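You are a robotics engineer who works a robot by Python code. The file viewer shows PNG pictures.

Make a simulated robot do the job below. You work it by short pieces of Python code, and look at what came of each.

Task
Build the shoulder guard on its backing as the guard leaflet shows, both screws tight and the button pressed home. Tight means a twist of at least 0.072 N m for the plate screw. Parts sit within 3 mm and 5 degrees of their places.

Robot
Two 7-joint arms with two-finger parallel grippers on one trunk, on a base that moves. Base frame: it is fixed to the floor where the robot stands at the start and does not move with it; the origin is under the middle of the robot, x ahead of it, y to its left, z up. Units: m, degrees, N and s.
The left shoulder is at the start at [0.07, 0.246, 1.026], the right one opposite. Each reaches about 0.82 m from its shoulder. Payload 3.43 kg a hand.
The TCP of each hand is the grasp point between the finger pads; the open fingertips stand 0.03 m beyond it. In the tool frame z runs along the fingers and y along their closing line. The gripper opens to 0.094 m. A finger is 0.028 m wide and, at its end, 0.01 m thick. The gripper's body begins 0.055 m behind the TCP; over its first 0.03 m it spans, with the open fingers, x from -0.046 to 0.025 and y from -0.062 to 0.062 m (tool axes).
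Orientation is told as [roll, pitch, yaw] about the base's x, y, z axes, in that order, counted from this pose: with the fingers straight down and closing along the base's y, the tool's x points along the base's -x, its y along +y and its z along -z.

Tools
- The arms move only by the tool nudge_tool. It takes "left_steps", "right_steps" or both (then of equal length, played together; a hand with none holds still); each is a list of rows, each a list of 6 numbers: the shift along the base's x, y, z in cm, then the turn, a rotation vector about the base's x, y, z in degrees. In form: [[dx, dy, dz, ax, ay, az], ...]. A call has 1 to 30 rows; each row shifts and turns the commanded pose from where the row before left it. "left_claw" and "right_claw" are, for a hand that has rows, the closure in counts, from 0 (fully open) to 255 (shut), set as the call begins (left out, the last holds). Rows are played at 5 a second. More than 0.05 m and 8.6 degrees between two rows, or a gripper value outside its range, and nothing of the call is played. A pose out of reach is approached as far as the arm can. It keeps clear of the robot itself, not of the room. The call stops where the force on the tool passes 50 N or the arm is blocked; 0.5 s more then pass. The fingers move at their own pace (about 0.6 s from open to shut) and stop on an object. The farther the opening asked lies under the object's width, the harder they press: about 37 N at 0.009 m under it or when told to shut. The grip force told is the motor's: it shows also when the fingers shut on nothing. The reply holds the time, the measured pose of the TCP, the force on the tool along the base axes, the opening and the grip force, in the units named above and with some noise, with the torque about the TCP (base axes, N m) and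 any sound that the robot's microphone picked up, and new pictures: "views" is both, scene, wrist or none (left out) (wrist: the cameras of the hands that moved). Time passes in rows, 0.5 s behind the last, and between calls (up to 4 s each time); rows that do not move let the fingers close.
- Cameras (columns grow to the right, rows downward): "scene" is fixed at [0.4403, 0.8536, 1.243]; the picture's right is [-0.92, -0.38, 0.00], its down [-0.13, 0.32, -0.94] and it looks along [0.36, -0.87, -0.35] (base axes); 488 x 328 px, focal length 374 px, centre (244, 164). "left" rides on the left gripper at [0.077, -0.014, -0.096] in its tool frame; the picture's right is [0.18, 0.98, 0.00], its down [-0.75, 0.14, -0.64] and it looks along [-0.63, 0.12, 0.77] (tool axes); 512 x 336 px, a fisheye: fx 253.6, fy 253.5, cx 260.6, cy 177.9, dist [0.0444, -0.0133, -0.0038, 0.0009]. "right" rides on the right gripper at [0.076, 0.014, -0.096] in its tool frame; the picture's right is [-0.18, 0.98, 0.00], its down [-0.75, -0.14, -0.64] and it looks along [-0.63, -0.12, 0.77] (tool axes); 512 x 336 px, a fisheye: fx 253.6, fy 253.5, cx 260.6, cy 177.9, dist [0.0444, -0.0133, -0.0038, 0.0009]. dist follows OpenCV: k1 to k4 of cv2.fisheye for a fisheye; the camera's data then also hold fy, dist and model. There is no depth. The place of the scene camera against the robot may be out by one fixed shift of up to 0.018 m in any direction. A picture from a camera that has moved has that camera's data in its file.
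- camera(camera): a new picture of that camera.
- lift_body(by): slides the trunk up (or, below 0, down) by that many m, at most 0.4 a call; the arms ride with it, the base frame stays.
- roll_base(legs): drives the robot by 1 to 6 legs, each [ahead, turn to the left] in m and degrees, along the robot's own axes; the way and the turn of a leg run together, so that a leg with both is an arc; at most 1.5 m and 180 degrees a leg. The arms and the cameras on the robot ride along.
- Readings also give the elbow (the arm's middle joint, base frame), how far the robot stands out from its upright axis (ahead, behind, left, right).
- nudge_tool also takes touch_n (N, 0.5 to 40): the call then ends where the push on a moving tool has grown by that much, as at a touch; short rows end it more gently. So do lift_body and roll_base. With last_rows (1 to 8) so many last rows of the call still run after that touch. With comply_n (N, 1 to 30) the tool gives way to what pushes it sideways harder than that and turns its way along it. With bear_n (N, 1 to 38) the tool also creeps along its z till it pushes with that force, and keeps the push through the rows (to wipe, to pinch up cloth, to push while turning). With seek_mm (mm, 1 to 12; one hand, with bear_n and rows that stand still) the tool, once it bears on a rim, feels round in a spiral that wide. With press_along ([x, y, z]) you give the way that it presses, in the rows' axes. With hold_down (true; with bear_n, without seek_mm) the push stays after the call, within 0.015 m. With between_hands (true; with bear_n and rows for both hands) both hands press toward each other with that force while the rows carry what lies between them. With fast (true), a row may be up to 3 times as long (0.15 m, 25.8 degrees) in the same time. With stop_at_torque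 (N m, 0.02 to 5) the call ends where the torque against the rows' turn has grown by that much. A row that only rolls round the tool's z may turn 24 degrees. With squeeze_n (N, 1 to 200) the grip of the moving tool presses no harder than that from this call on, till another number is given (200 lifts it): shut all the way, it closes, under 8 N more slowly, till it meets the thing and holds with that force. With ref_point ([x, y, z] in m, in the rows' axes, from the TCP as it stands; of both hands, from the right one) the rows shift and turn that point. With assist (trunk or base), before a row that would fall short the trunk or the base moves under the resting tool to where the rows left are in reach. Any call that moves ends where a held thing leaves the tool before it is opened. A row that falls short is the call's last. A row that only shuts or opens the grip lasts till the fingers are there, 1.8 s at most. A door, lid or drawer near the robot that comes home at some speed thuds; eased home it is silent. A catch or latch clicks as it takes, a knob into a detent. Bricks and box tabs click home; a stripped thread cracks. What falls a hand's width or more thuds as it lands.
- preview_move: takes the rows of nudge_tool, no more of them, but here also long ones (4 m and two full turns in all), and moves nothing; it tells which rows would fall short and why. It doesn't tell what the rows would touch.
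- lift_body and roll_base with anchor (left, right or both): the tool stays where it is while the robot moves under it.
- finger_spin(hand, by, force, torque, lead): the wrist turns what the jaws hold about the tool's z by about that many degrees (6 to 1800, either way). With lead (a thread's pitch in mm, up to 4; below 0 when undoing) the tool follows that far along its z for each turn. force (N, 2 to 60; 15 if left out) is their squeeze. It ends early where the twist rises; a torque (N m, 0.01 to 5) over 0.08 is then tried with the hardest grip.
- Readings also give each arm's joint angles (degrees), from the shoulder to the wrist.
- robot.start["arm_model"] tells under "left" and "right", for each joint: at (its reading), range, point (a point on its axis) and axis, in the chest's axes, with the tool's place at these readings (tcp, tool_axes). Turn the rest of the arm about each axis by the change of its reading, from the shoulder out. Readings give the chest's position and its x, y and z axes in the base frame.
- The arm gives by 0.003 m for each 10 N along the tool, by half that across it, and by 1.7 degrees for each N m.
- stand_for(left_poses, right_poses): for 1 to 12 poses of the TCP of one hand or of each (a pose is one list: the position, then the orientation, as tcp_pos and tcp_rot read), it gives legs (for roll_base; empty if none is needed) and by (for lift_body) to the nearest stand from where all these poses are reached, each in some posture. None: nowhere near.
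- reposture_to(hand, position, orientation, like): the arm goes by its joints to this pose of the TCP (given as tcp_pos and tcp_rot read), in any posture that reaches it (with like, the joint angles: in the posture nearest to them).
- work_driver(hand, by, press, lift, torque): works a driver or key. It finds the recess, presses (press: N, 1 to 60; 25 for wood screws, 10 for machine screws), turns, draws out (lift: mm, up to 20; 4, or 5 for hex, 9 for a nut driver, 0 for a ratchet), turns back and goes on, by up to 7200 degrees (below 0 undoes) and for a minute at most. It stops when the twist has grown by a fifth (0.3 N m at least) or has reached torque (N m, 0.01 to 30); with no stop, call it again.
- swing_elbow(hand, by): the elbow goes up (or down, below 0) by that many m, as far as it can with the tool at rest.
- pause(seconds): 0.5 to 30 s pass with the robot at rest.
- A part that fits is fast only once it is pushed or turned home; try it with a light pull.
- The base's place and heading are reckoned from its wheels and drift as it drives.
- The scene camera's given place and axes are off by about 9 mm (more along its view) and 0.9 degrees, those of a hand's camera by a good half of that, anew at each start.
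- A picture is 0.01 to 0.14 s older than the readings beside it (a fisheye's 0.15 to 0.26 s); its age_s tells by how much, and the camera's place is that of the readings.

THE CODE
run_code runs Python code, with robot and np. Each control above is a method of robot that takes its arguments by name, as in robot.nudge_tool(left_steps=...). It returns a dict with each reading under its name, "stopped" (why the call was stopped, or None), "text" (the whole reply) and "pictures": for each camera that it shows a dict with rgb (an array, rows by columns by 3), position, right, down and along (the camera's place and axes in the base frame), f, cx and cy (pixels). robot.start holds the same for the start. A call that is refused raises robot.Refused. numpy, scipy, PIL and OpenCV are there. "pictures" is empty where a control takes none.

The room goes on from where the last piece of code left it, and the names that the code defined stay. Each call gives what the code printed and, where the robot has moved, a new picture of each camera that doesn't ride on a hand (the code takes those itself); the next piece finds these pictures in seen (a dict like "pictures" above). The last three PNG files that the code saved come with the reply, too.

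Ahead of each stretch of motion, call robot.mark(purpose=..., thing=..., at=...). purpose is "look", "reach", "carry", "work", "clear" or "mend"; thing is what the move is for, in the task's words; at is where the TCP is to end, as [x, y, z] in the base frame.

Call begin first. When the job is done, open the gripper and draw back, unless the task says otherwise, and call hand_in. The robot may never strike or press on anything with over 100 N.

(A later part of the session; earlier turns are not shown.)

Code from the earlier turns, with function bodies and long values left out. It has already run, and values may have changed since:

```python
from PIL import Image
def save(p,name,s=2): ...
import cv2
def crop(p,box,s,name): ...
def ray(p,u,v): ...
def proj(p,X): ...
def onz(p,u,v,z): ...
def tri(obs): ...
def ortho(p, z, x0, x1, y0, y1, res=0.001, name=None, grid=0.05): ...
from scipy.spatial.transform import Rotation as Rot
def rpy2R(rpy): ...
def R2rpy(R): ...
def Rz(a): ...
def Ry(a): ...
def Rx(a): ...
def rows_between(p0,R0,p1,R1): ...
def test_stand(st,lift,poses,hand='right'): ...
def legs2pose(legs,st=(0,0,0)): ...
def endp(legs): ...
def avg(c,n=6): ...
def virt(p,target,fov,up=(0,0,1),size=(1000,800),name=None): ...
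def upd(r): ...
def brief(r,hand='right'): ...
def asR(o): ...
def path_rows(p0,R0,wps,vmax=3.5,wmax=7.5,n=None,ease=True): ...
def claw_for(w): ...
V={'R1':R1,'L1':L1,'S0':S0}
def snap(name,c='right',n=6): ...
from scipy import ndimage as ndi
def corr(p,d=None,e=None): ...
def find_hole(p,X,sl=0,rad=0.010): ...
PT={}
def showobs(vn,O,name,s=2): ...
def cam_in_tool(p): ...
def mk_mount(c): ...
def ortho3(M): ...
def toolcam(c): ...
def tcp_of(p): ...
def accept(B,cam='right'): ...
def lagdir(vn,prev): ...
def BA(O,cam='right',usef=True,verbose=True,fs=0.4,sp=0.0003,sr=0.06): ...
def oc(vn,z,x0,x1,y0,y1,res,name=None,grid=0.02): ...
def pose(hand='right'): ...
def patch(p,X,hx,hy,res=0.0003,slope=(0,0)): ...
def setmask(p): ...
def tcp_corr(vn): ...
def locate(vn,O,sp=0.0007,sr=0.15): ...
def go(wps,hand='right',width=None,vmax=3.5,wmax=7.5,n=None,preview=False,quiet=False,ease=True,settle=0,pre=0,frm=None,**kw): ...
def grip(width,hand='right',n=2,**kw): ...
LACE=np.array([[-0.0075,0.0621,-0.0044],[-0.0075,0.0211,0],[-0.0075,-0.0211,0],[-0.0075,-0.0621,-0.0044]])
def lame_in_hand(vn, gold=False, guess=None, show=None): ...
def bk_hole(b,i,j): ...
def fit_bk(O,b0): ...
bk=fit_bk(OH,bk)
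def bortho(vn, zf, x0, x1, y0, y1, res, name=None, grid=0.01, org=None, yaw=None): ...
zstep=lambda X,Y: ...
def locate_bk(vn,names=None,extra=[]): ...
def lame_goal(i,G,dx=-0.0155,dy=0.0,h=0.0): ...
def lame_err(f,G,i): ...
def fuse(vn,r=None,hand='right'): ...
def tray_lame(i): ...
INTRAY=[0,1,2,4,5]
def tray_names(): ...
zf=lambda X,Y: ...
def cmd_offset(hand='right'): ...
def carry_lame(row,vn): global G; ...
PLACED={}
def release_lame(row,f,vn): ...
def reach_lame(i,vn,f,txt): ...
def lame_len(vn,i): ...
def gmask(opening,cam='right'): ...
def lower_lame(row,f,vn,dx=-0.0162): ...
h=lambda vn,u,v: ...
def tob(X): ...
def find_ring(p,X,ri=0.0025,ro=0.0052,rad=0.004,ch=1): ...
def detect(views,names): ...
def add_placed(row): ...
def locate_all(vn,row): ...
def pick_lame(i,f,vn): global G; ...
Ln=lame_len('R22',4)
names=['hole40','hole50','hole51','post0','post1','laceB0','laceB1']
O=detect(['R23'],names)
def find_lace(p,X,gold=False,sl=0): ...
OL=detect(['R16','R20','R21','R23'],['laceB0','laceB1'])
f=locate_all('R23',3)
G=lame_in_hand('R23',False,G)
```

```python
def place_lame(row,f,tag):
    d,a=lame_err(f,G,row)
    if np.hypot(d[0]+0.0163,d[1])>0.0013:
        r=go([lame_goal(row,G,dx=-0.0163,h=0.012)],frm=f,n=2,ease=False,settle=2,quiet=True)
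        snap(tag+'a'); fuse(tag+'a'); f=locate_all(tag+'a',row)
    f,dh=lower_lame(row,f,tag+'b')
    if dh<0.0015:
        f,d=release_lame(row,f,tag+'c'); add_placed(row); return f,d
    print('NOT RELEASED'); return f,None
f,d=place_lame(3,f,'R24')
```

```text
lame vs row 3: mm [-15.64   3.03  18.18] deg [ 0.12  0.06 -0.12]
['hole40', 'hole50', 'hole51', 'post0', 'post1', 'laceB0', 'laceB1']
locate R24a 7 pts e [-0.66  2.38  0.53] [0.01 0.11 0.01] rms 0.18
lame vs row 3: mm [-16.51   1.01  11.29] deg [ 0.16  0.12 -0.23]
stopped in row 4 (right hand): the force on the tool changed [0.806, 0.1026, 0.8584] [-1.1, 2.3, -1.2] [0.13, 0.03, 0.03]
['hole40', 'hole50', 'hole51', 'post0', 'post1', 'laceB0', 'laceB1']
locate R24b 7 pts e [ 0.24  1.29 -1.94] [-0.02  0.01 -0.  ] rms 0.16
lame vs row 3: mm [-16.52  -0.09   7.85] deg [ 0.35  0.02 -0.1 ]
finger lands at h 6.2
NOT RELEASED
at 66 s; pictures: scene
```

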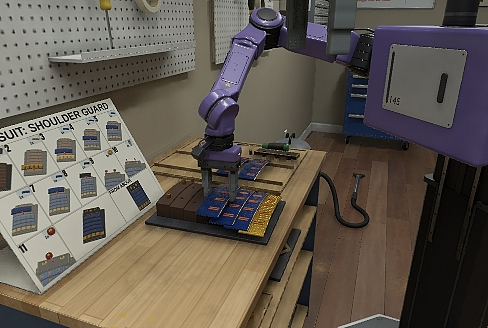

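```python
def release_lame(row,f,vn,dz=0.0008,dxy=(0,0)):
    robot.mark(purpose='clear',thing='blue lame in row %d'%(row+1),at=[float(v) for v in f[0]])
    r=upd(robot.nudge_tool(right_steps=[[dxy[0]*100,dxy[1]*100,dz*100,0,0,0],[0]*6],right_claw=claw_for(0.062))); brief(r)
    snap(vn); fuse(vn); f=locate_all(vn,row); save(V[vn],'a.png')
    G1=lame_in_hand(vn,False,(G[0]+[0,0,0.005],G[1])); d,a=lame_err(f,G1,row)
    PLACED[row]=(f[0]+f[1]@G1[0],f[1]@G1[1]); return f,d
r=upd(robot.nudge_tool(right_steps=[[-0.01,0.03,-0.12,0,0,0]])); brief(r)
f,d=release_lame(3,f,'R24c',dz=0.0003); add_placed(3)
```

```text
t 66.4 stop: None | pos [0.8043, 0.1031, 0.8562] rot [0.4, -0.2, -86.0] F [0.2, 1.8, 1.8] T [0.08, -0.05, 0.06] open 0.0556 grip 37.0
   > right joints allow a turn about the tool's z of: [190.0, -150.0]
t 67.1 stop: None | pos [0.8044, 0.1025, 0.8568] rot [0.4, -0.1, -86.0] F [-0.7, -1.2, 0.5] T [-0.01, -0.03, -0.02] open 0.0617 grip 0.1
   > right joints allow a turn about the tool's z of: [190.0, -150.0]
['hole40', 'hole50', 'hole51', 'post0', 'post1', 'laceB0', 'laceB1']
locate R24c 7 pts e [0.03 1.43 0.37] [ 0.02  0.06 -0.05] rms 0.17
lame in tool: c mm [ 3.48 -0.13 29.93] rot [ 0.03 -0.04  0.2 ] laces [0, 1, 2, 3] res [ 0.09 -0.01 -0.05 -0.05 -0.22  0.17  0.2  -0.12]
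   world [0.8044 0.1067 0.8258] [-0.15 -0.22  3.84]
lame vs row 3: mm [-16.88   0.48   0.24] deg [-0.15 -0.22 -0.02]
at 67 s; pictures: scene, a.png
```

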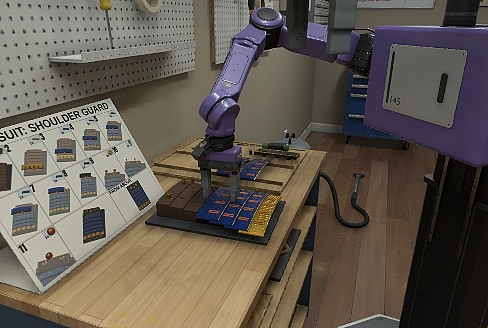

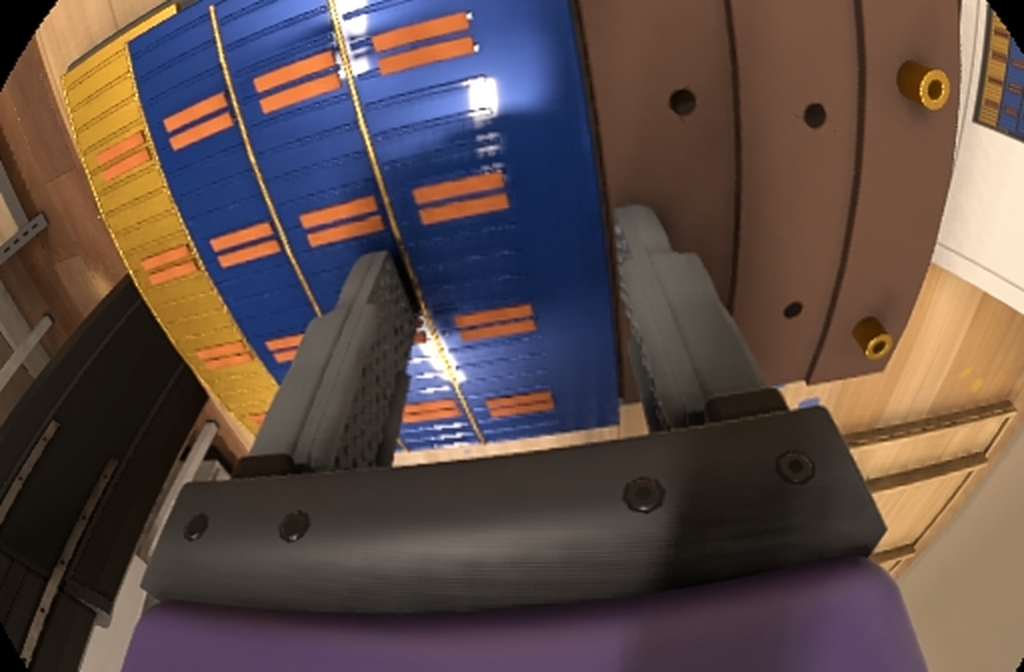

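```python
def carry_lame(row,vn,by=-0.002):
    global G
    p0,R0=pose(); g,Rg=lame_goal(row,G,dx=-0.016,dy=by,h=0.0155)
    robot.mark(purpose='carry',thing='blue lame for row %d'%(row+1),at=[float(v) for v in lame_goal(row,G,dx=-0.016,h=0.005)[0]])
    d=g-p0; top=max(0.895,g[2]+0.028)
    wps=[(p0+[0.015*d[0],0.015*d[1],0.032],R0),([p0[0]+0.4*d[0],p0[1]+0.4*d[1],top],[0,0,-88]),([g[0]-0.07*d[0],g[1]-0.07*d[1],g[2]+0.022],Rg),(g,Rg)]
    r=go(wps,settle=2)
    snap(vn); fuse(vn); save(V[vn],'a.png')
    G=lame_in_hand(vn,False,G)
    f=locate_all(vn,row); lame_err(f,G,row); return f
def lower_lame(row,f,vn,dx=-0.0165,dy=0.0003):
    hf=0.0032+0.030-G[0][2]-0.0037
    h0=lame_err(f,G,row)[0][2]
    wps=[lame_goal(row,G,dx=dx,dy=dy,h=min(0.0125,h0-0.002)),lame_goal(row,G,dx=dx,dy=dy,h=hf-0.0025)]
    r=go(wps,frm=f,n=6 if h0>0.014 else 4,ease=False,touch_n=4.5,quiet=True); 
    print(r['stopped'] and r['stopped'][:60],r['right_tcp_pos'],r['right_wrist_force'],r['right_ft_torque'])
    snap(vn); fuse(vn); f=locate_all(vn,row); d,a=lame_err(f,G,row); print('finger lands at h',round(hf*1e3,1))
    return f,d[2]-hf
def place_lame(row,f,tag):
    d,a=lame_err(f,G,row)
    if np.hypot(d[0]+0.0165,d[1]-0.0003)>0.0013:
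        r=go([lame_goal(row,G,dx=-0.0165,h=0.0125)],frm=f,n=2,ease=False,settle=2,quiet=True)
        snap(tag+'a'); fuse(tag+'a'); f=locate_all(tag+'a',row)
    f,dh=lower_lame(row,f,tag+'b')
    if dh<0.0017:
        f,d=release_lame(row,f,tag+'c',dz=0.0003); add_placed(row); return f,d
    print('NOT RELEASED'); return f,None
f=reach_lame(1,'R25',f,'168 mm blue lame'); Ln=lame_len('R25',1); save(V['R25'],'b.png')
assert abs(Ln-0.170)<0.004
pick_lame(1,f,'R25')
f=carry_lame(4,'R26')
f,d=place_lame(4,f,'R27')
```

```text
t 69.8 stop: None | pos [0.8136, -0.1777, 0.8528] rot [0.3, -0.2, -89.3] F [0.2, -0.7, -0.5] T [0.02, -0.04, -0.01] open 0.0617 grip 0.1
   > right joints allow a turn about the tool's z of: [280.0, -120.0]
   cam-pose [ 0.8147 -0.1768  0.8512] [  0.33  -0.15 -89.34]
locate R25 5 pts e [-1.04 -0.38  0.31] [0.04 0.04 0.03] rms 0.53
[ 0.8137 -0.1771  0.8515] [  0.3   -0.11 -89.31] ['lace10', 'lace11', 'lace12', 'lace13', 'lace21']
length mm [171.6 171.6 170.4]
lame in tool: c mm [ 0.32 -1.11 43.18] rot [ 0.07 -0.13  0.1 ] laces [0, 1, 2, 3] res [ 0.07 -0.02  0.29 -0.1  -0.93  0.34  0.6  -0.24]
   world [ 0.8128 -0.1769  0.8083] [-0.24 -0.23  0.59]
t 71.9 stop: None | pos [0.8129, -0.1783, 0.8342] rot [-0.4, -0.1, -89.5] F [-1.0, -1.0, 0.1] T [-0.03, -0.02, -0.01] open 0.0556 grip 37.4
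   > right joints allow a turn about the tool's z of: [270.0, -120.0]
lame in tool: c mm [ 1.    0.41 25.05] rot [ 0.1  -0.08 -0.07] laces [0, 1, 2, 3] res [ 0.1  -0.03  0.28 -0.07 -1.07  0.33  0.72 -0.24]
   world [ 0.8124 -0.1768  0.8081] [-0.11  0.44  0.7 ]
t 74.7 stop: None | pos [0.8419, 0.1053, 0.8683] rot [0.1, -0.2, -86.7] F [0.6, 0.5, -0.5] T [0.03, 0.01, 0.04] open 0.0556 grip 37.3
   > right joints allow a turn about the tool's z of: [200.0, -140.0]
   cam-pose [0.8417 0.105  0.8677] [ 6.000e-02 -1.800e-01 -8.668e+01]
lame in tool: c mm [ 0.87  0.1  25.08] rot [ 0.11 -0.11  0.22] laces [0, 1, 2, 3] res [ 0.21 -0.07 -0.    0.04 -0.81  0.22  0.65 -0.21]
   world [0.8419 0.106  0.8429] [-0.29  0.04  3.1 ]
['hole50', 'post0', 'post1', 'laceB0', 'laceB1', 'laceB2', 'laceC0', 'laceC1']
locate R26 8 pts e [-1.24  1.12  0.37] [-0.02  0.15 -0.04] rms 0.21
lame vs row 4: mm [-17.41  -1.73  14.26] deg [-0.3   0.19 -0.79]
lame vs row 4: mm [-17.41  -1.73  14.26] deg [-0.3   0.19 -0.79]
['hole50', 'post0', 'post1', 'laceB0', 'laceB1', 'laceB2', 'laceC0', 'laceC1']
locate R27a 8 pts e [ 0.17  1.28 -0.29] [-0.01 -0.04 -0.07] rms 0.2
lame vs row 4: mm [-15.45   0.68  12.8 ] deg [ 0.38 -0.27  0.12]
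stopped in row 4 (right hand): the force on the tool changed [0.8402, 0.1073, 0.8597] [-0.4, -0.2, 0.9] [0.0, -0.03, -0.02]
['hole50', 'post0', 'post1', 'laceB0', 'laceB1', 'laceB2', 'laceC0', 'laceC1']
locate R27b 8 pts e [-1.17  1.36  0.28] [0.06 0.13 0.01] rms 0.19
lame vs row 4: mm [-16.48   0.73   5.31] deg [-0.24  0.28  0.09]
finger lands at h 4.4
t 78.0 stop: None | pos [0.8404, 0.1074, 0.8597] rot [0.0, -0.1, -85.8] F [0.7, 0.0, 1.3] T [-0.01, -0.04, -0.01] open 0.0618 grip 0.4
   > right joints allow a turn about the tool's z of: [200.0, -140.0]
['hole50', 'post0', 'laceB0', 'laceB1', 'laceB2', 'laceC0', 'laceC1']
locate R27c 7 pts e [-1.27  1.39  0.34] [0.06 0.11 0.01] rms 0.2
lame in tool: c mm [ 0.73 -0.24 30.2 ] rot [ 0.07 -0.1   0.31] laces [0, 1, 2, 3] res [ 0.16 -0.05 -0.06  0.01 -0.49  0.19  0.42 -0.17]
   world [0.8407 0.1093 0.829 ] [-0.24  0.18  3.86]
lame vs row 4: mm [-16.71   0.6    0.24] deg [-0.24  0.18  0.  ]
at 78 s; pictures: scene, b.png, a.png
```

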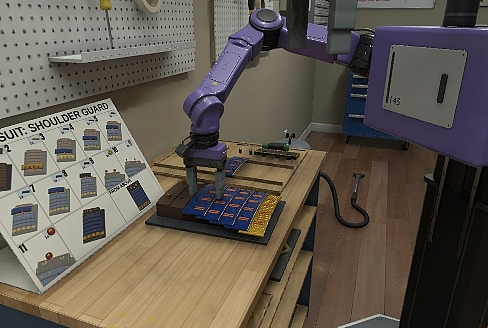

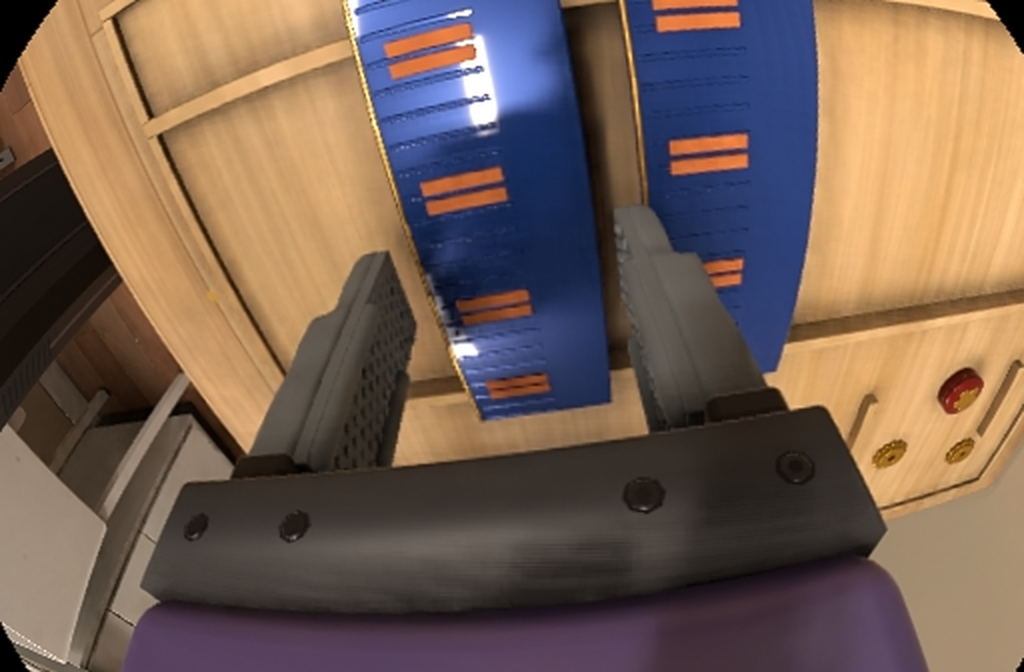

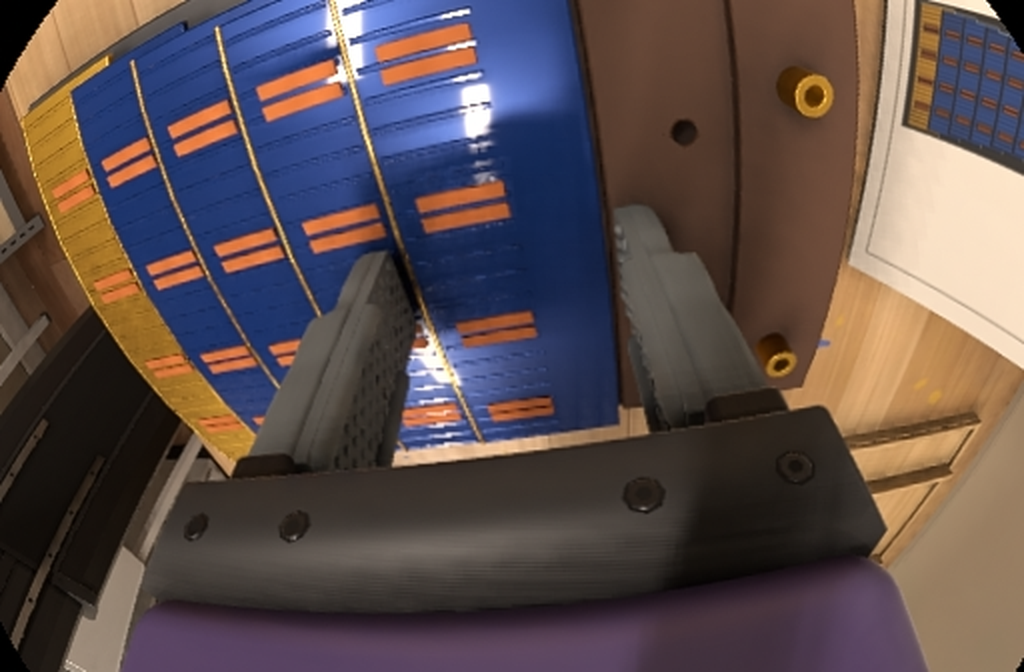

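```python
f=reach_lame(2,'R28',f,'160 mm blue lame'); Ln=lame_len('R28',2); save(V['R28'],'b.png')
assert abs(Ln-0.162)<0.004
pick_lame(2,f,'R28')
f=carry_lame(5,'R29',by=-0.0005)
f,d=place_lame(5,f,'R30')
```

```text
t 80.8 stop: None | pos [0.8837, -0.1788, 0.8513] rot [0.3, 0.1, -89.4] F [-0.3, 0.4, 0.0] T [-0.02, -0.01, 0.0] open 0.0618 grip 0.1
   > right joints allow a turn about the tool's z of: [270.0, -110.0]
   cam-pose [ 0.8844 -0.1784  0.8522] [ 3.700e-01  5.000e-02 -8.929e+01]
locate R28 4 pts e [ 0.44  0.23 -1.  ] [ 0.07 -0.04 -0.01] rms 0.23
[ 0.8849 -0.178   0.8511] [  0.41   0.13 -89.3 ] ['lace20', 'lace21', 'lace22', 'lace23']
length mm [162.8 163.6 162.4]
lame in tool: c mm [ 1.56 -0.24 42.65] rot [ 0.05 -0.26  0.22] laces [0, 1, 2, 3] res [ 0.05 -0.03  0.15 -0.06 -0.56  0.32  0.37 -0.25]
   world [ 0.8849 -0.1764  0.8085] [-0.14 -0.36  0.48]
t 82.8 stop: None | pos [0.8853, -0.1765, 0.8347] rot [-0.2, -0.1, -90.0] F [-0.5, -0.1, 0.2] T [0.01, 0.05, -0.03] open 0.0557 grip 37.3
   > right joints allow a turn about the tool's z of: [270.0, -120.0]
lame in tool: c mm [-0.25  0.28 24.41] rot [ 0.11  0.03 -0.18] laces [0, 1, 2, 3] res [ 0.18 -0.03  0.13 -0.07 -0.99  0.31  0.73 -0.22]
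   world [ 0.8858 -0.177   0.8097] [-0.18  0.28  0.43]
t 85.5 stop: None | pos [0.8772, 0.111, 0.8706] rot [-0.1, 0.2, -86.7] F [0.1, 0.1, -0.9] T [-0.01, 0.0, -0.01] open 0.0557 grip 37.0
   > right joints allow a turn about the tool's z of: [210.0, -130.0]
   cam-pose [0.878  0.1088 0.8714] [ -0.15   0.2  -86.67]
lame in tool: c mm [-0.44  0.04 24.49] rot [ 0.09 -0.05  0.06] laces [0, 1, 2, 3] res [ 0.22 -0.06 -0.12  0.03 -0.57  0.18  0.51 -0.17]
   world [0.8776 0.1096 0.8465] [0.15 0.24 3.27]
['post0', 'laceB0', 'laceB1', 'laceB2', 'laceC0', 'laceC1', 'laceC2', 'laceD0', 'laceD1']
locate R29 9 pts e [0.51 1.22 1.9 ] [-0.03  0.12 -0.05] rms 0.16
lame vs row 5: mm [-15.46  -1.54  16.79] deg [ 0.13  0.36 -0.63]
lame vs row 5: mm [-15.46  -1.54  16.79] deg [ 0.13  0.36 -0.63]
['post0', 'laceB0', 'laceB1', 'laceB2', 'laceC0', 'laceC1', 'laceC2', 'laceD0', 'laceD1']
locate R30a 9 pts e [ 1.23  2.57 -0.98] [ 0.08  0.05 -0.03] rms 0.17
lame vs row 5: mm [-16.78   2.66  10.72] deg [-0.16 -0.41  0.28]
stopped in row 4 (right hand): the force on the tool changed [0.8766, 0.1095, 0.8635] [0.7, 0.1, -0.3] [-0.03, -0.06, -0.02]
['post0', 'laceB0', 'laceB1', 'laceB2', 'laceC0', 'laceC1', 'laceC2', 'laceD0', 'laceD1']
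locate R30b 9 pts e [ 0.6   1.43 -0.79] [ 0.04  0.04 -0.04] rms 0.15
lame vs row 5: mm [-16.97   0.12   5.74] deg [ 0.08 -0.15  0.12]
finger lands at h 5.0
t 88.8 stop: None | pos [0.8763, 0.11, 0.8643] rot [0.3, 0.1, -85.8] F [-0.5, -0.3, 1.3] T [0.01, 0.0, 0.0] open 0.0615 grip 0.2
   > right joints allow a turn about the tool's z of: [210.0, -130.0]
['post0', 'laceB0', 'laceB1', 'laceB2', 'laceC0', 'laceC1', 'laceC2', 'laceD0', 'laceD1']
locate R30c 9 pts e [ 0.23  1.73 -0.52] [ 0.06  0.04 -0.07] rms 0.14
lame in tool: c mm [-1.04  0.42 29.91] rot [ 0.08 -0.11  0.43] laces [0, 1, 2, 3] res [ 0.18 -0.05 -0.05  0.   -0.61  0.23  0.51 -0.19]
   world [0.8767 0.1116 0.8324] [ 0.02 -0.09  3.63]
lame vs row 5: mm [-16.79   0.54   0.31] deg [ 0.02 -0.09 -0.23]
at 89 s; pictures: scene, b.png, a.png
```

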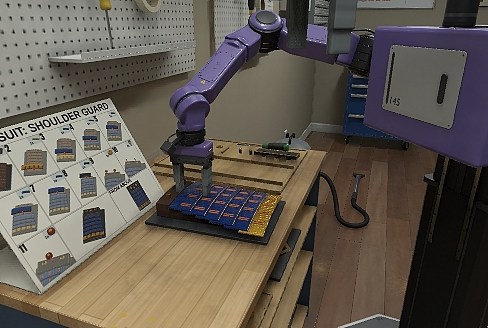

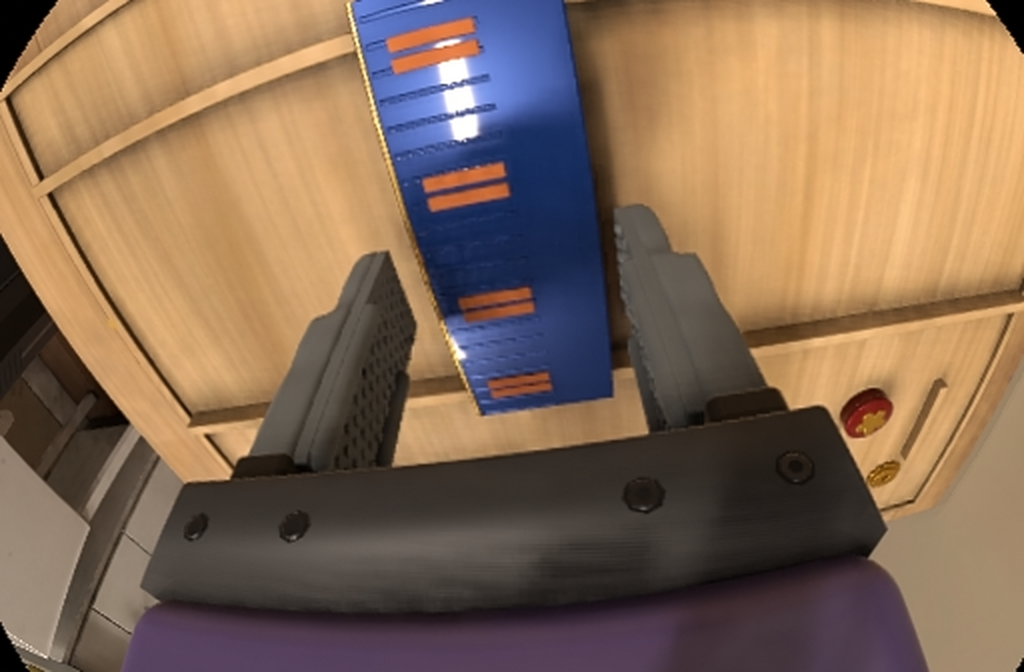

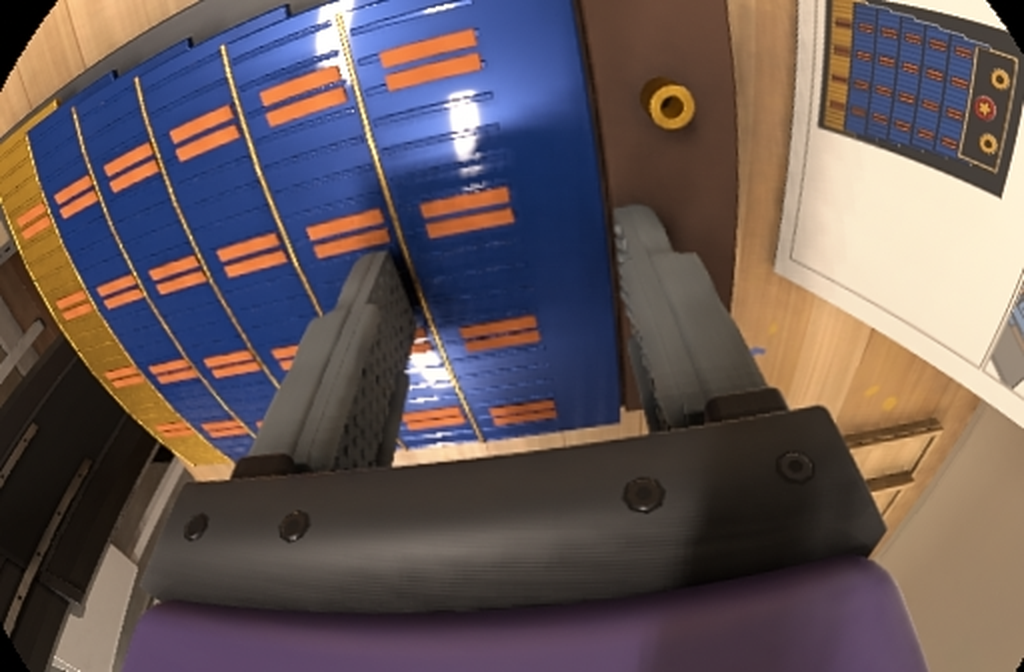

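```python
snap('R30d',n=16)
virt(V['R30d'],[1.005,0.135,0.835],34,size=(1000,900),name='a.png')
# plate corners etc. from earlier views
a=oc('R2',0.806,0.69,0.98,-0.43,-0.27,0.0003,None,0.02); b=oc('R1',0.80,0.83,1.12,-0.43,-0.27,0.0003,None,0.02)
Image.fromarray(np.hstack([a,b[:a.shape[0]] if b.shape[0]>=a.shape[0] else np.pad(b,((0,a.shape[0]-b.shape[0]),(0,0),(0,0)))])).save('b.png')
crop(V['R2'],(20,75,130,215),8,'c.png')
```

```text
at 89 s; pictures: a.png, b.png, c.png
```

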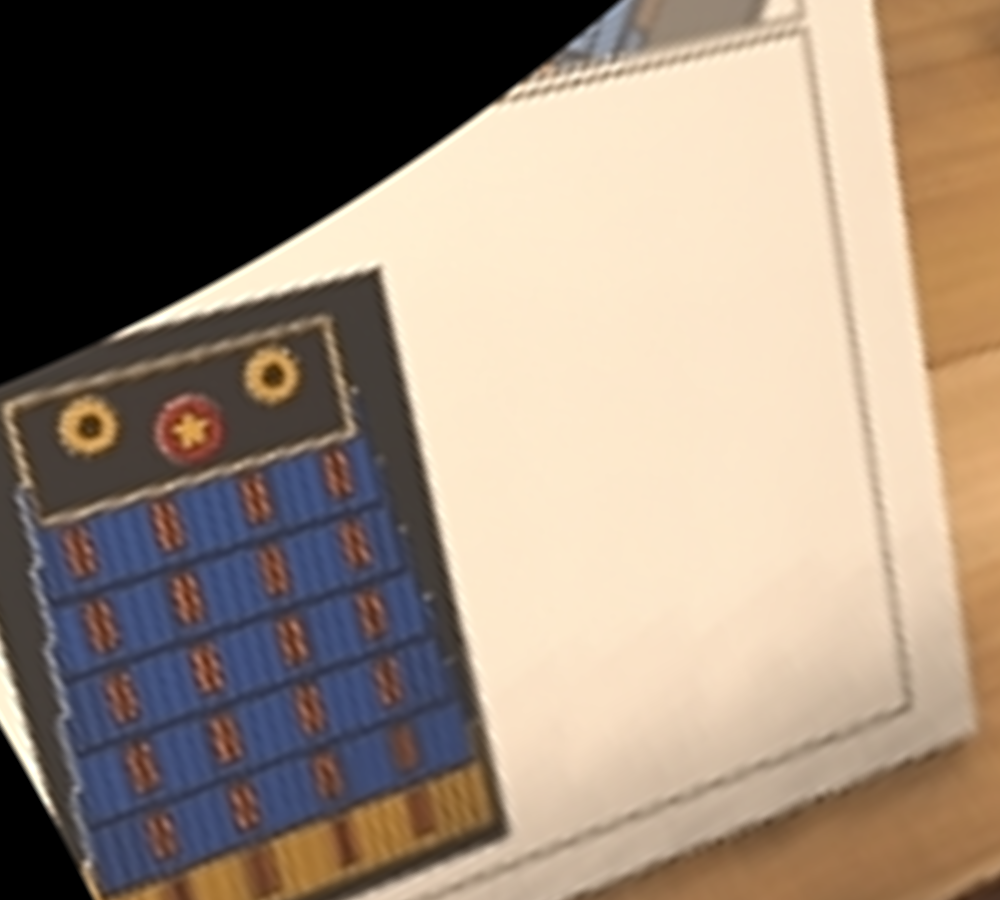

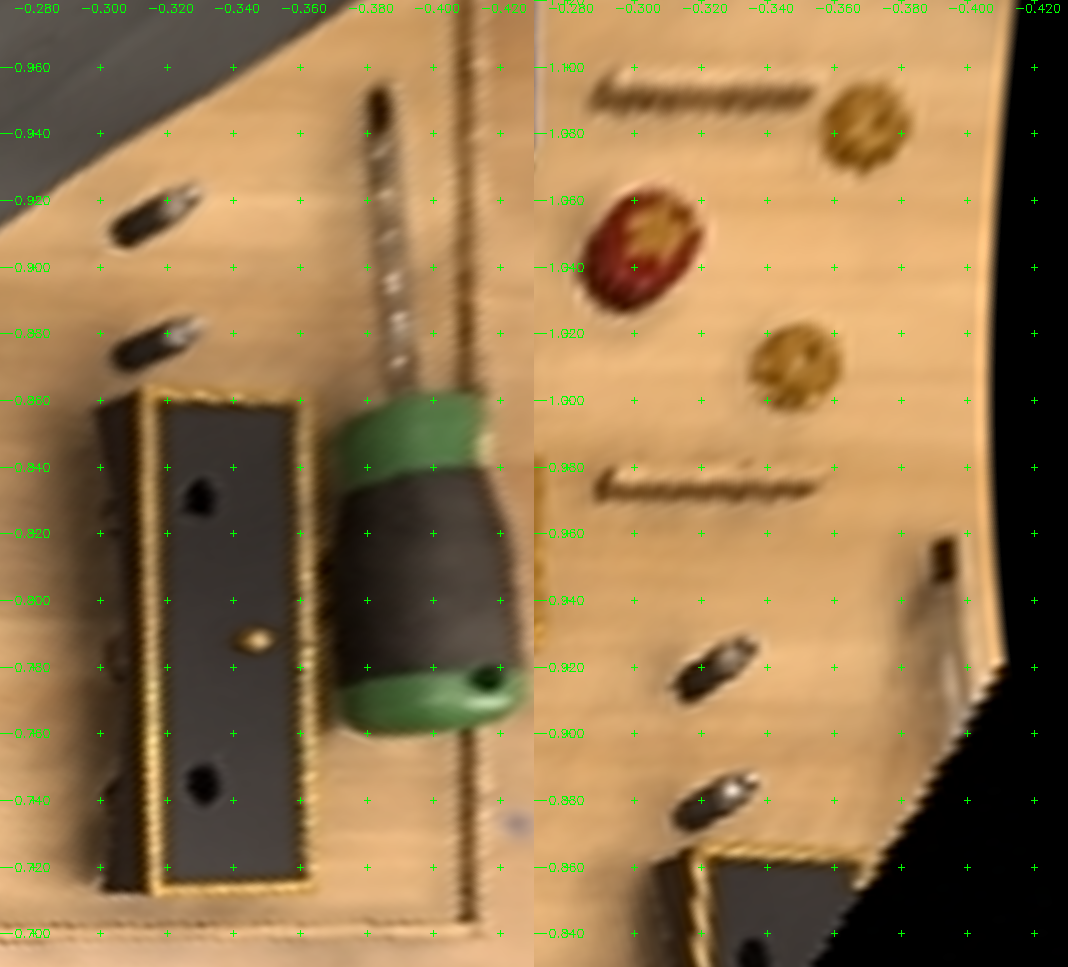

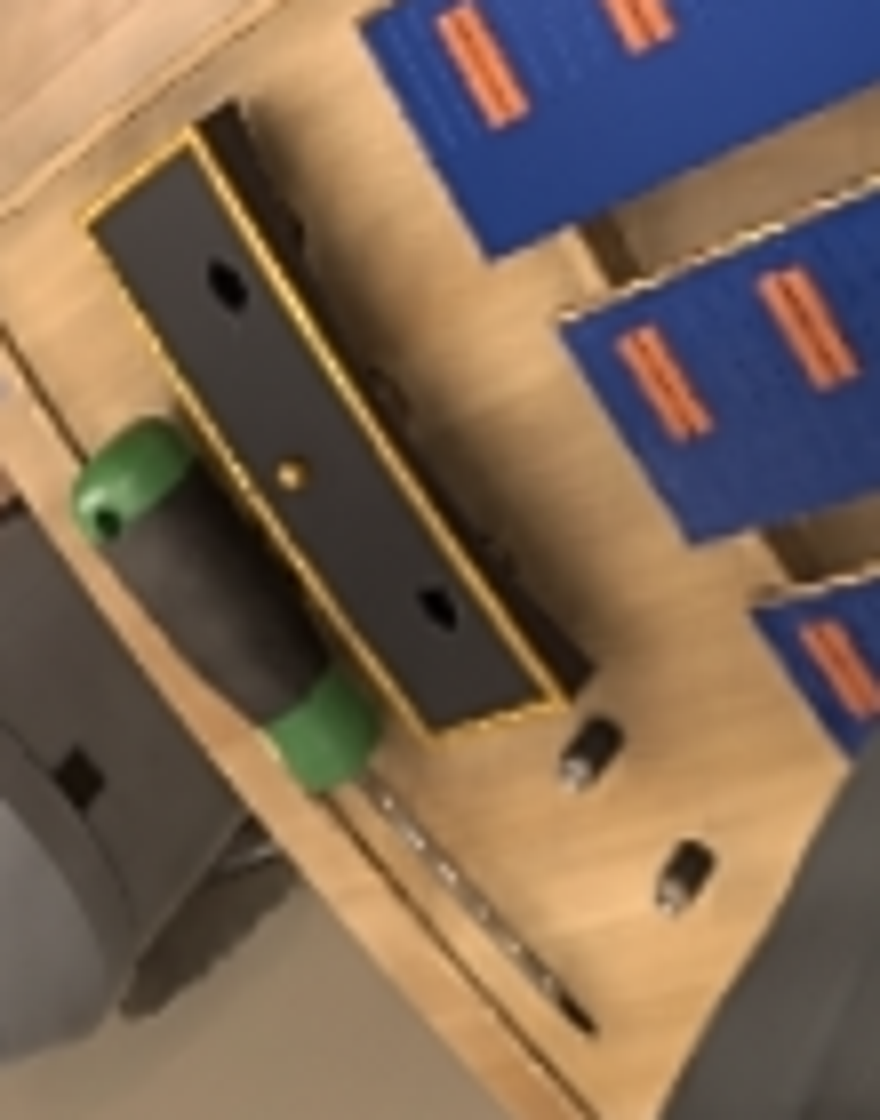

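```python
def cropg(vn,box,s):
    im=Image.fromarray(V[vn]['rgb']).crop(box); im=np.array(im.resize((im.width*s,im.height*s),Image.BICUBIC))
    for u in range((box[0]//10+1)*10,box[2],10):
        c=int((u-box[0]+.5)*s); cv2.line(im,(c,0),(c,8),(0,255,0),1); cv2.putText(im,str(u),(c-12,20),0,0.4,(0,255,0),1)
    for v in range((box[1]//10+1)*10,box[3],10):
        c=int((v-box[1]+.5)*s); cv2.line(im,(0,c),(8,c),(0,255,0),1); cv2.putText(im,str(v),(10,c+4),0,0.4,(0,255,0),1)
    return im
def stack(ims,name):
    H=max(i.shape[0] for i in ims); Image.fromarray(np.hstack([np.pad(i,((0,H-i.shape[0]),(0,4),(0,0))) for i in ims])).save(name)
stack([cropg('R3',(80,165,130,215),10),cropg('R3',(165,195,225,240),10)],'a.png')
stack([cropg('R4_2',(160,195,290,240),10)],'b.png')
stack([cropg('R1',(0,0,60,130),8),cropg('R17',(420,180,512,260),8)],'c.png')
```

```text
at 89 s; pictures: a.png, b.png, c.png
```

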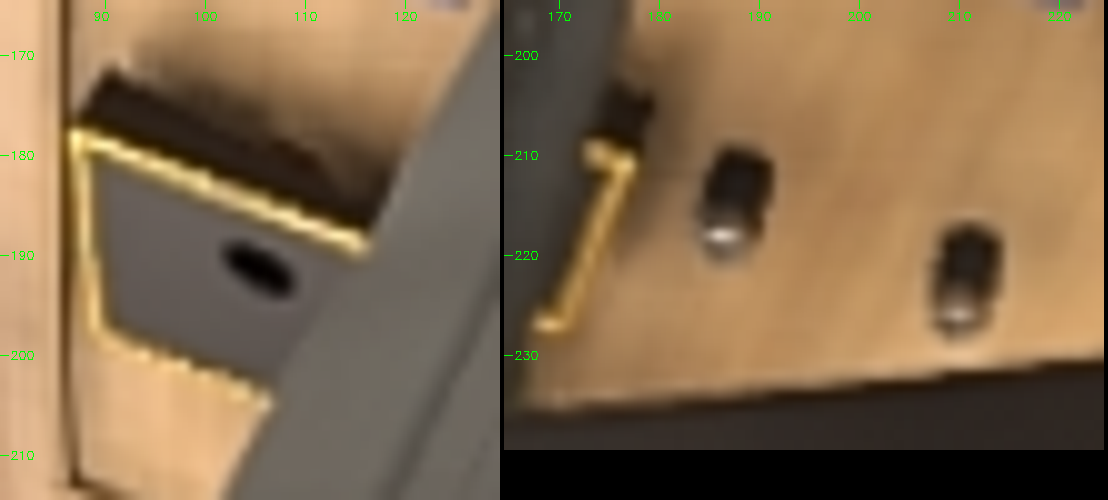

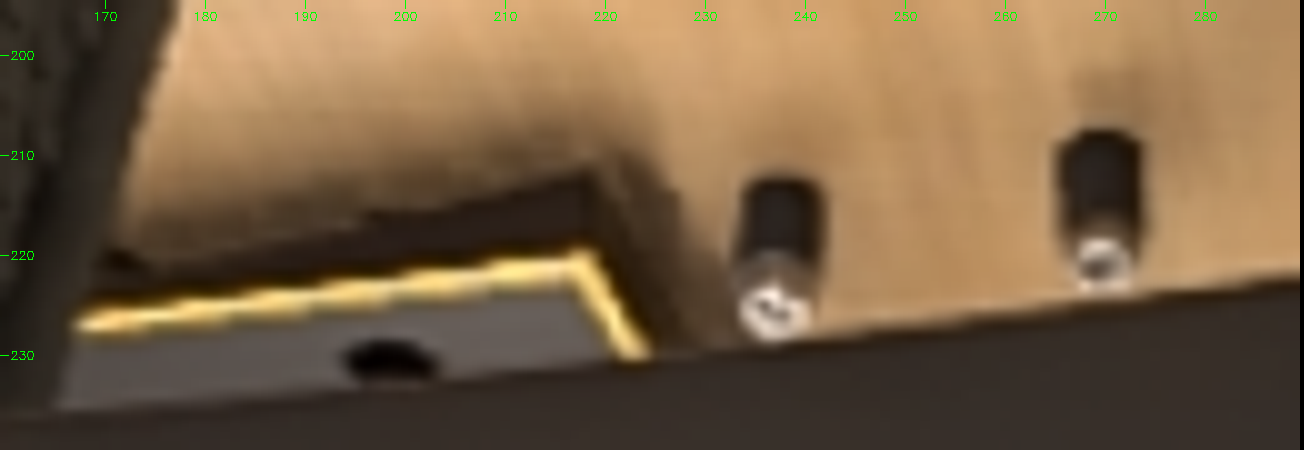

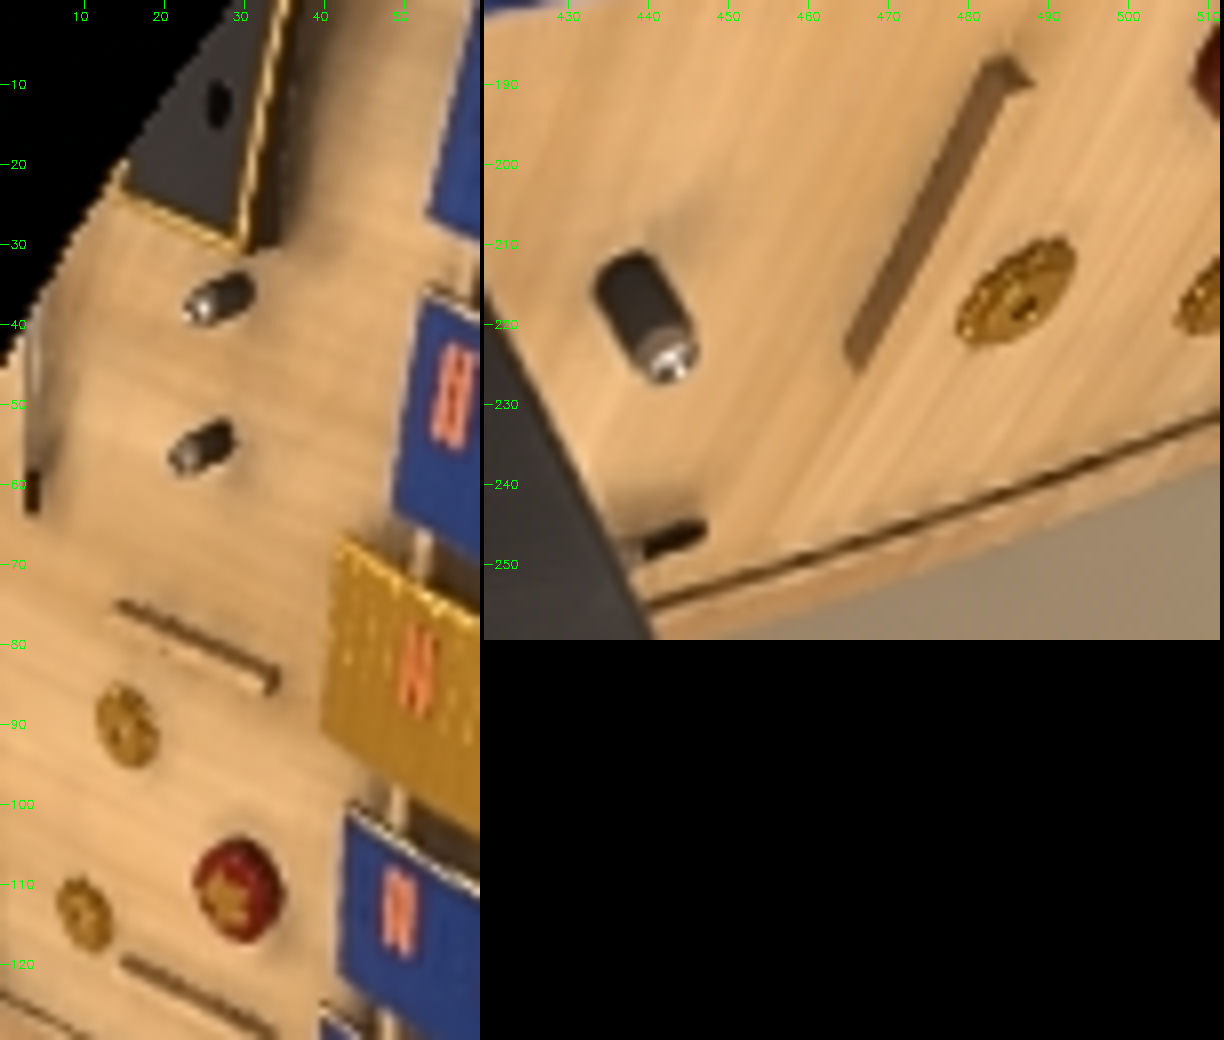

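```python
def T(name,*obs):
    X,e=tri([(corr(V[v]),u,w) for v,u,w in obs]); print(name,X.round(4),[x.tolist() for x in e]); PT[name]=X; return X
r2=lambda a,b:('R2',20+a/8-.5,75+b/8-.5)
T('pl_c_near_p',r2(190,135),('R3',87.3,178.3))
T('pl_c_near_m',r2(88,222),('R3',89.5,197.8))
T('pl_c_far_p',r2(565,702),('R3',176.5,210.7),('R4_2',217.5,220.7),('R1',29.7,30))
T('pl_c_far_m',r2(432,735),('R3',170,227),('R1',15,22.8))
T('pl_h0',r2(228,285),('R3',105.2,191.5))
T('pl_h1',r2(438,608),('R4_2',198.3,231),('R1',26.9,12.5))
T('scr0',('R3',186.3,218.2),('R4_2',236.8,225.7),('R1',24.6,37.9))
T('scr1',('R3',209.9,226),('R4_2',269.5,221),('R1',22.6,57.2),('R17',442.5,225))
T('wash0',('R1',15.3,90.2),('R17',485.9,216),('R25',444.5,227))
T('wash1',('R1',10,113.8),('R25',479.7,225),('R28',440.7,236.7))
T('btn',('R1',28,111.6),('R25',482,199.7),('R28',435.7,211))
T('drv_tip',r2(595,1033),('R1',3.5,63.5),('R17',447,245.5))
print(onz(corr(V['R2']),*r2(108,520)[1:],0.822),onz(corr(V['R2']),*r2(290,476)[1:],PT['pl_h0'][2]+0.005))
```

```text
pl_c_near_p [ 0.7134 -0.3159  0.8074] [[-0.1, 0.1], [0.0, -0.1]]
pl_c_near_m [ 0.7155 -0.3658  0.8029] [[-0.3, 0.3], [0.1, -0.5]]
pl_c_far_p [ 0.862  -0.3145  0.8053] [[-0.5, -0.2], [0.1, -0.3], [-0.0, -0.2], [-0.2, 0.5]]
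pl_c_far_m [ 0.8622 -0.3697  0.7979] [[-0.3, 0.0], [0.0, -0.7], [-0.4, 0.3]]
pl_h0 [ 0.7447 -0.332   0.8052] [[-0.1, 0.1], [0.0, -0.2]]
pl_h1 [ 0.8307 -0.3315  0.8045] [[0.1, -0.2], [0.0, 0.1], [-0.1, 0.1]]
scr0 [ 0.8815 -0.3283  0.8034] [[-0.0, 0.4], [-0.3, -1.1], [-0.3, 0.0]]
scr1 [ 0.9217 -0.3275  0.8039] [[-0.1, 0.4], [-0.2, -0.7], [-0.3, -0.3], [0.5, -0.5]]
wash0 [ 1.0196 -0.36    0.7888] [[-0.0, 0.2], [0.2, 0.4], [-0.6, -0.4]]
wash1 [ 1.0923 -0.3794  0.7903] [[0.1, 0.3], [-0.4, 0.4], [0.0, -0.1]]
btn [ 1.0508 -0.3071  0.7996] [[-0.3, 0.5], [0.2, -0.4], [-1.2, -0.1]]
drv_tip [ 0.9631 -0.3996  0.7935] [[-0.2, 0.0], [0.1, 0.2], [-0.2, 0.0]]
[ 0.77275124 -0.39240978  0.822     ] [ 0.78710058 -0.34206727  0.81020914]
at 89 s; pictures: none, as the robot has not moved
```

```python
robot.mark(purpose='reach',thing='top plate',at=[0.7877,-0.3395,0.829])
p0,R0=f
r=go([(p0+[-0.002,-0.006,0.02],R0),([0.85,-0.03,0.91],[0,0,-60]),([0.79,-0.30,0.895],[0,0,-6]),([0.783,-0.3395,0.872],[0,0,0.45])],frm=f,width=0.060,settle=2)
snap('R31',n=8); fuse('R31'); save(V['R31'],'a.png')
oc('R31',0.805,0.70,0.98,-0.43,-0.29,0.0002,'b.png',0.01);
```

```text
t 92.5 stop: None | pos [0.7849, -0.3433, 0.8722] rot [0.0, -0.1, 0.4] F [-1.1, -0.5, -0.4] T [0.0, 0.0, -0.02] open 0.0597 grip 0.0
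   > right joints allow a turn about the tool's z of: [360.0, -10.0]
   cam-pose [ 0.7848 -0.3427  0.8712] [-0.07 -0.11  0.33]
at 93 s; pictures: scene, a.png, b.png
```

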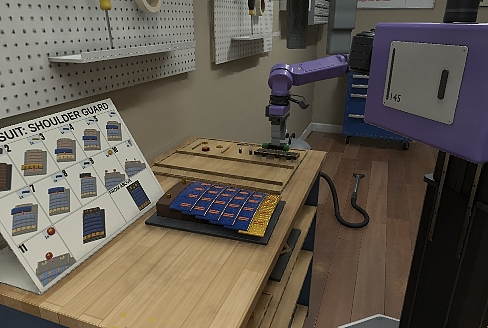

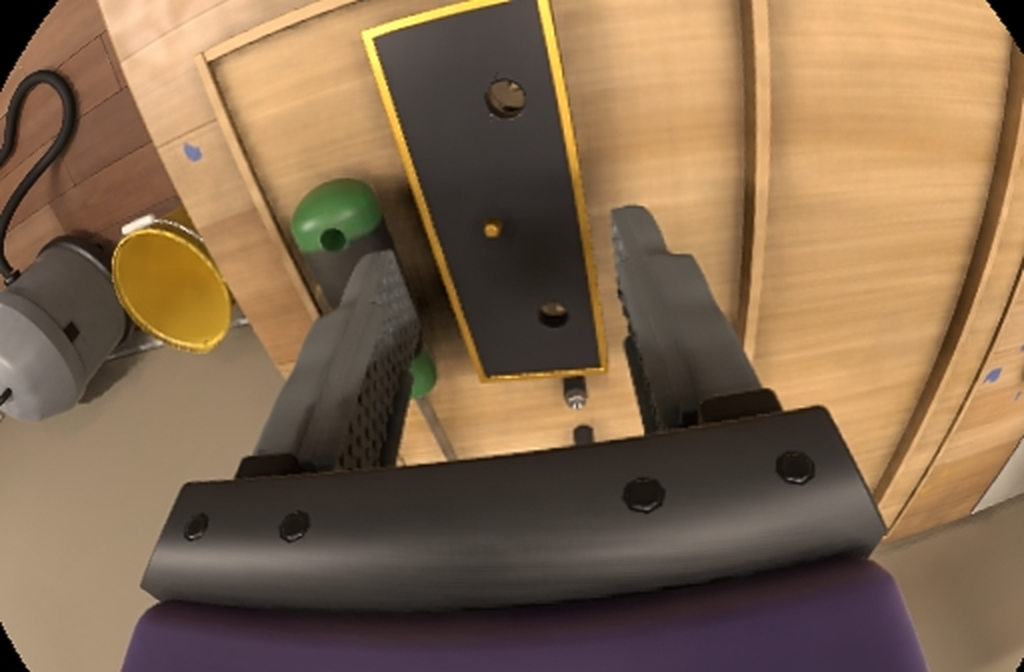

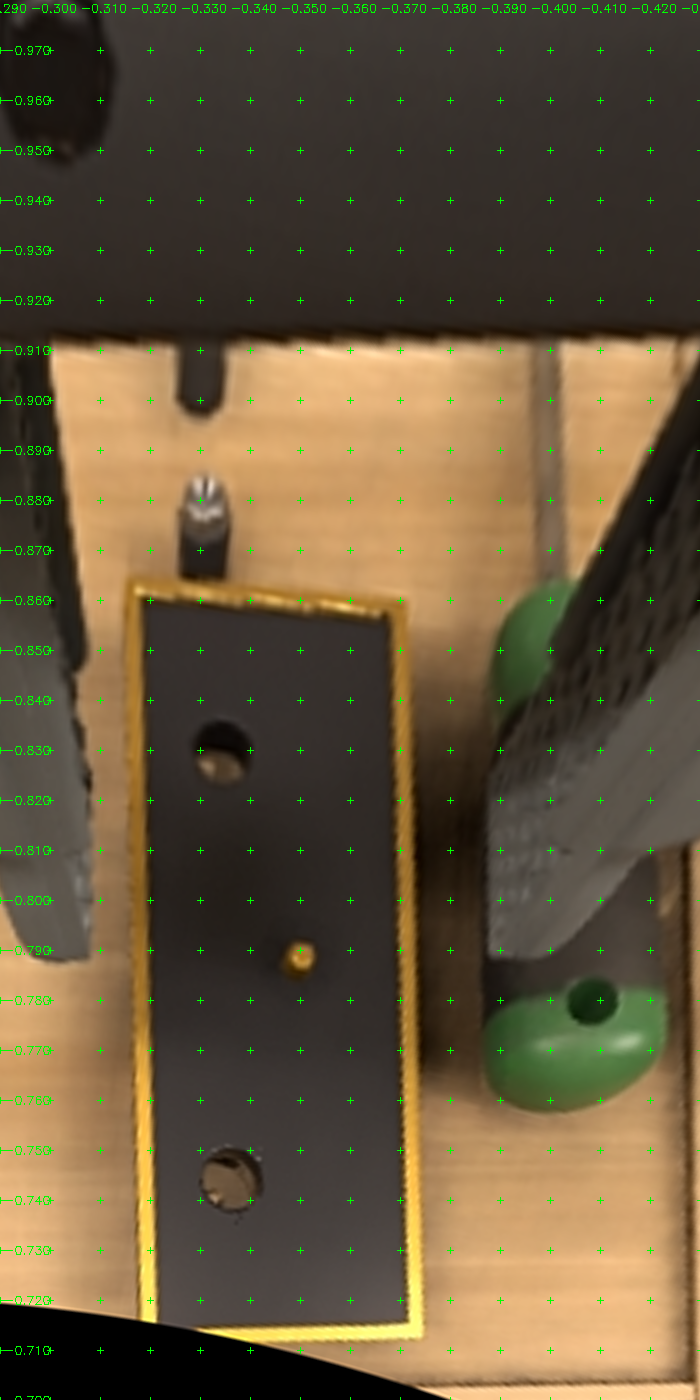

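```python
stack([cropg('R31',(172,0,292,75),7),cropg('R31',(225,100,315,225),7)],'a.png')
stack([cropg('R2',(24,82,104,172),12)],'b.png')
```

```text
at 93 s; pictures: a.png, b.png
```

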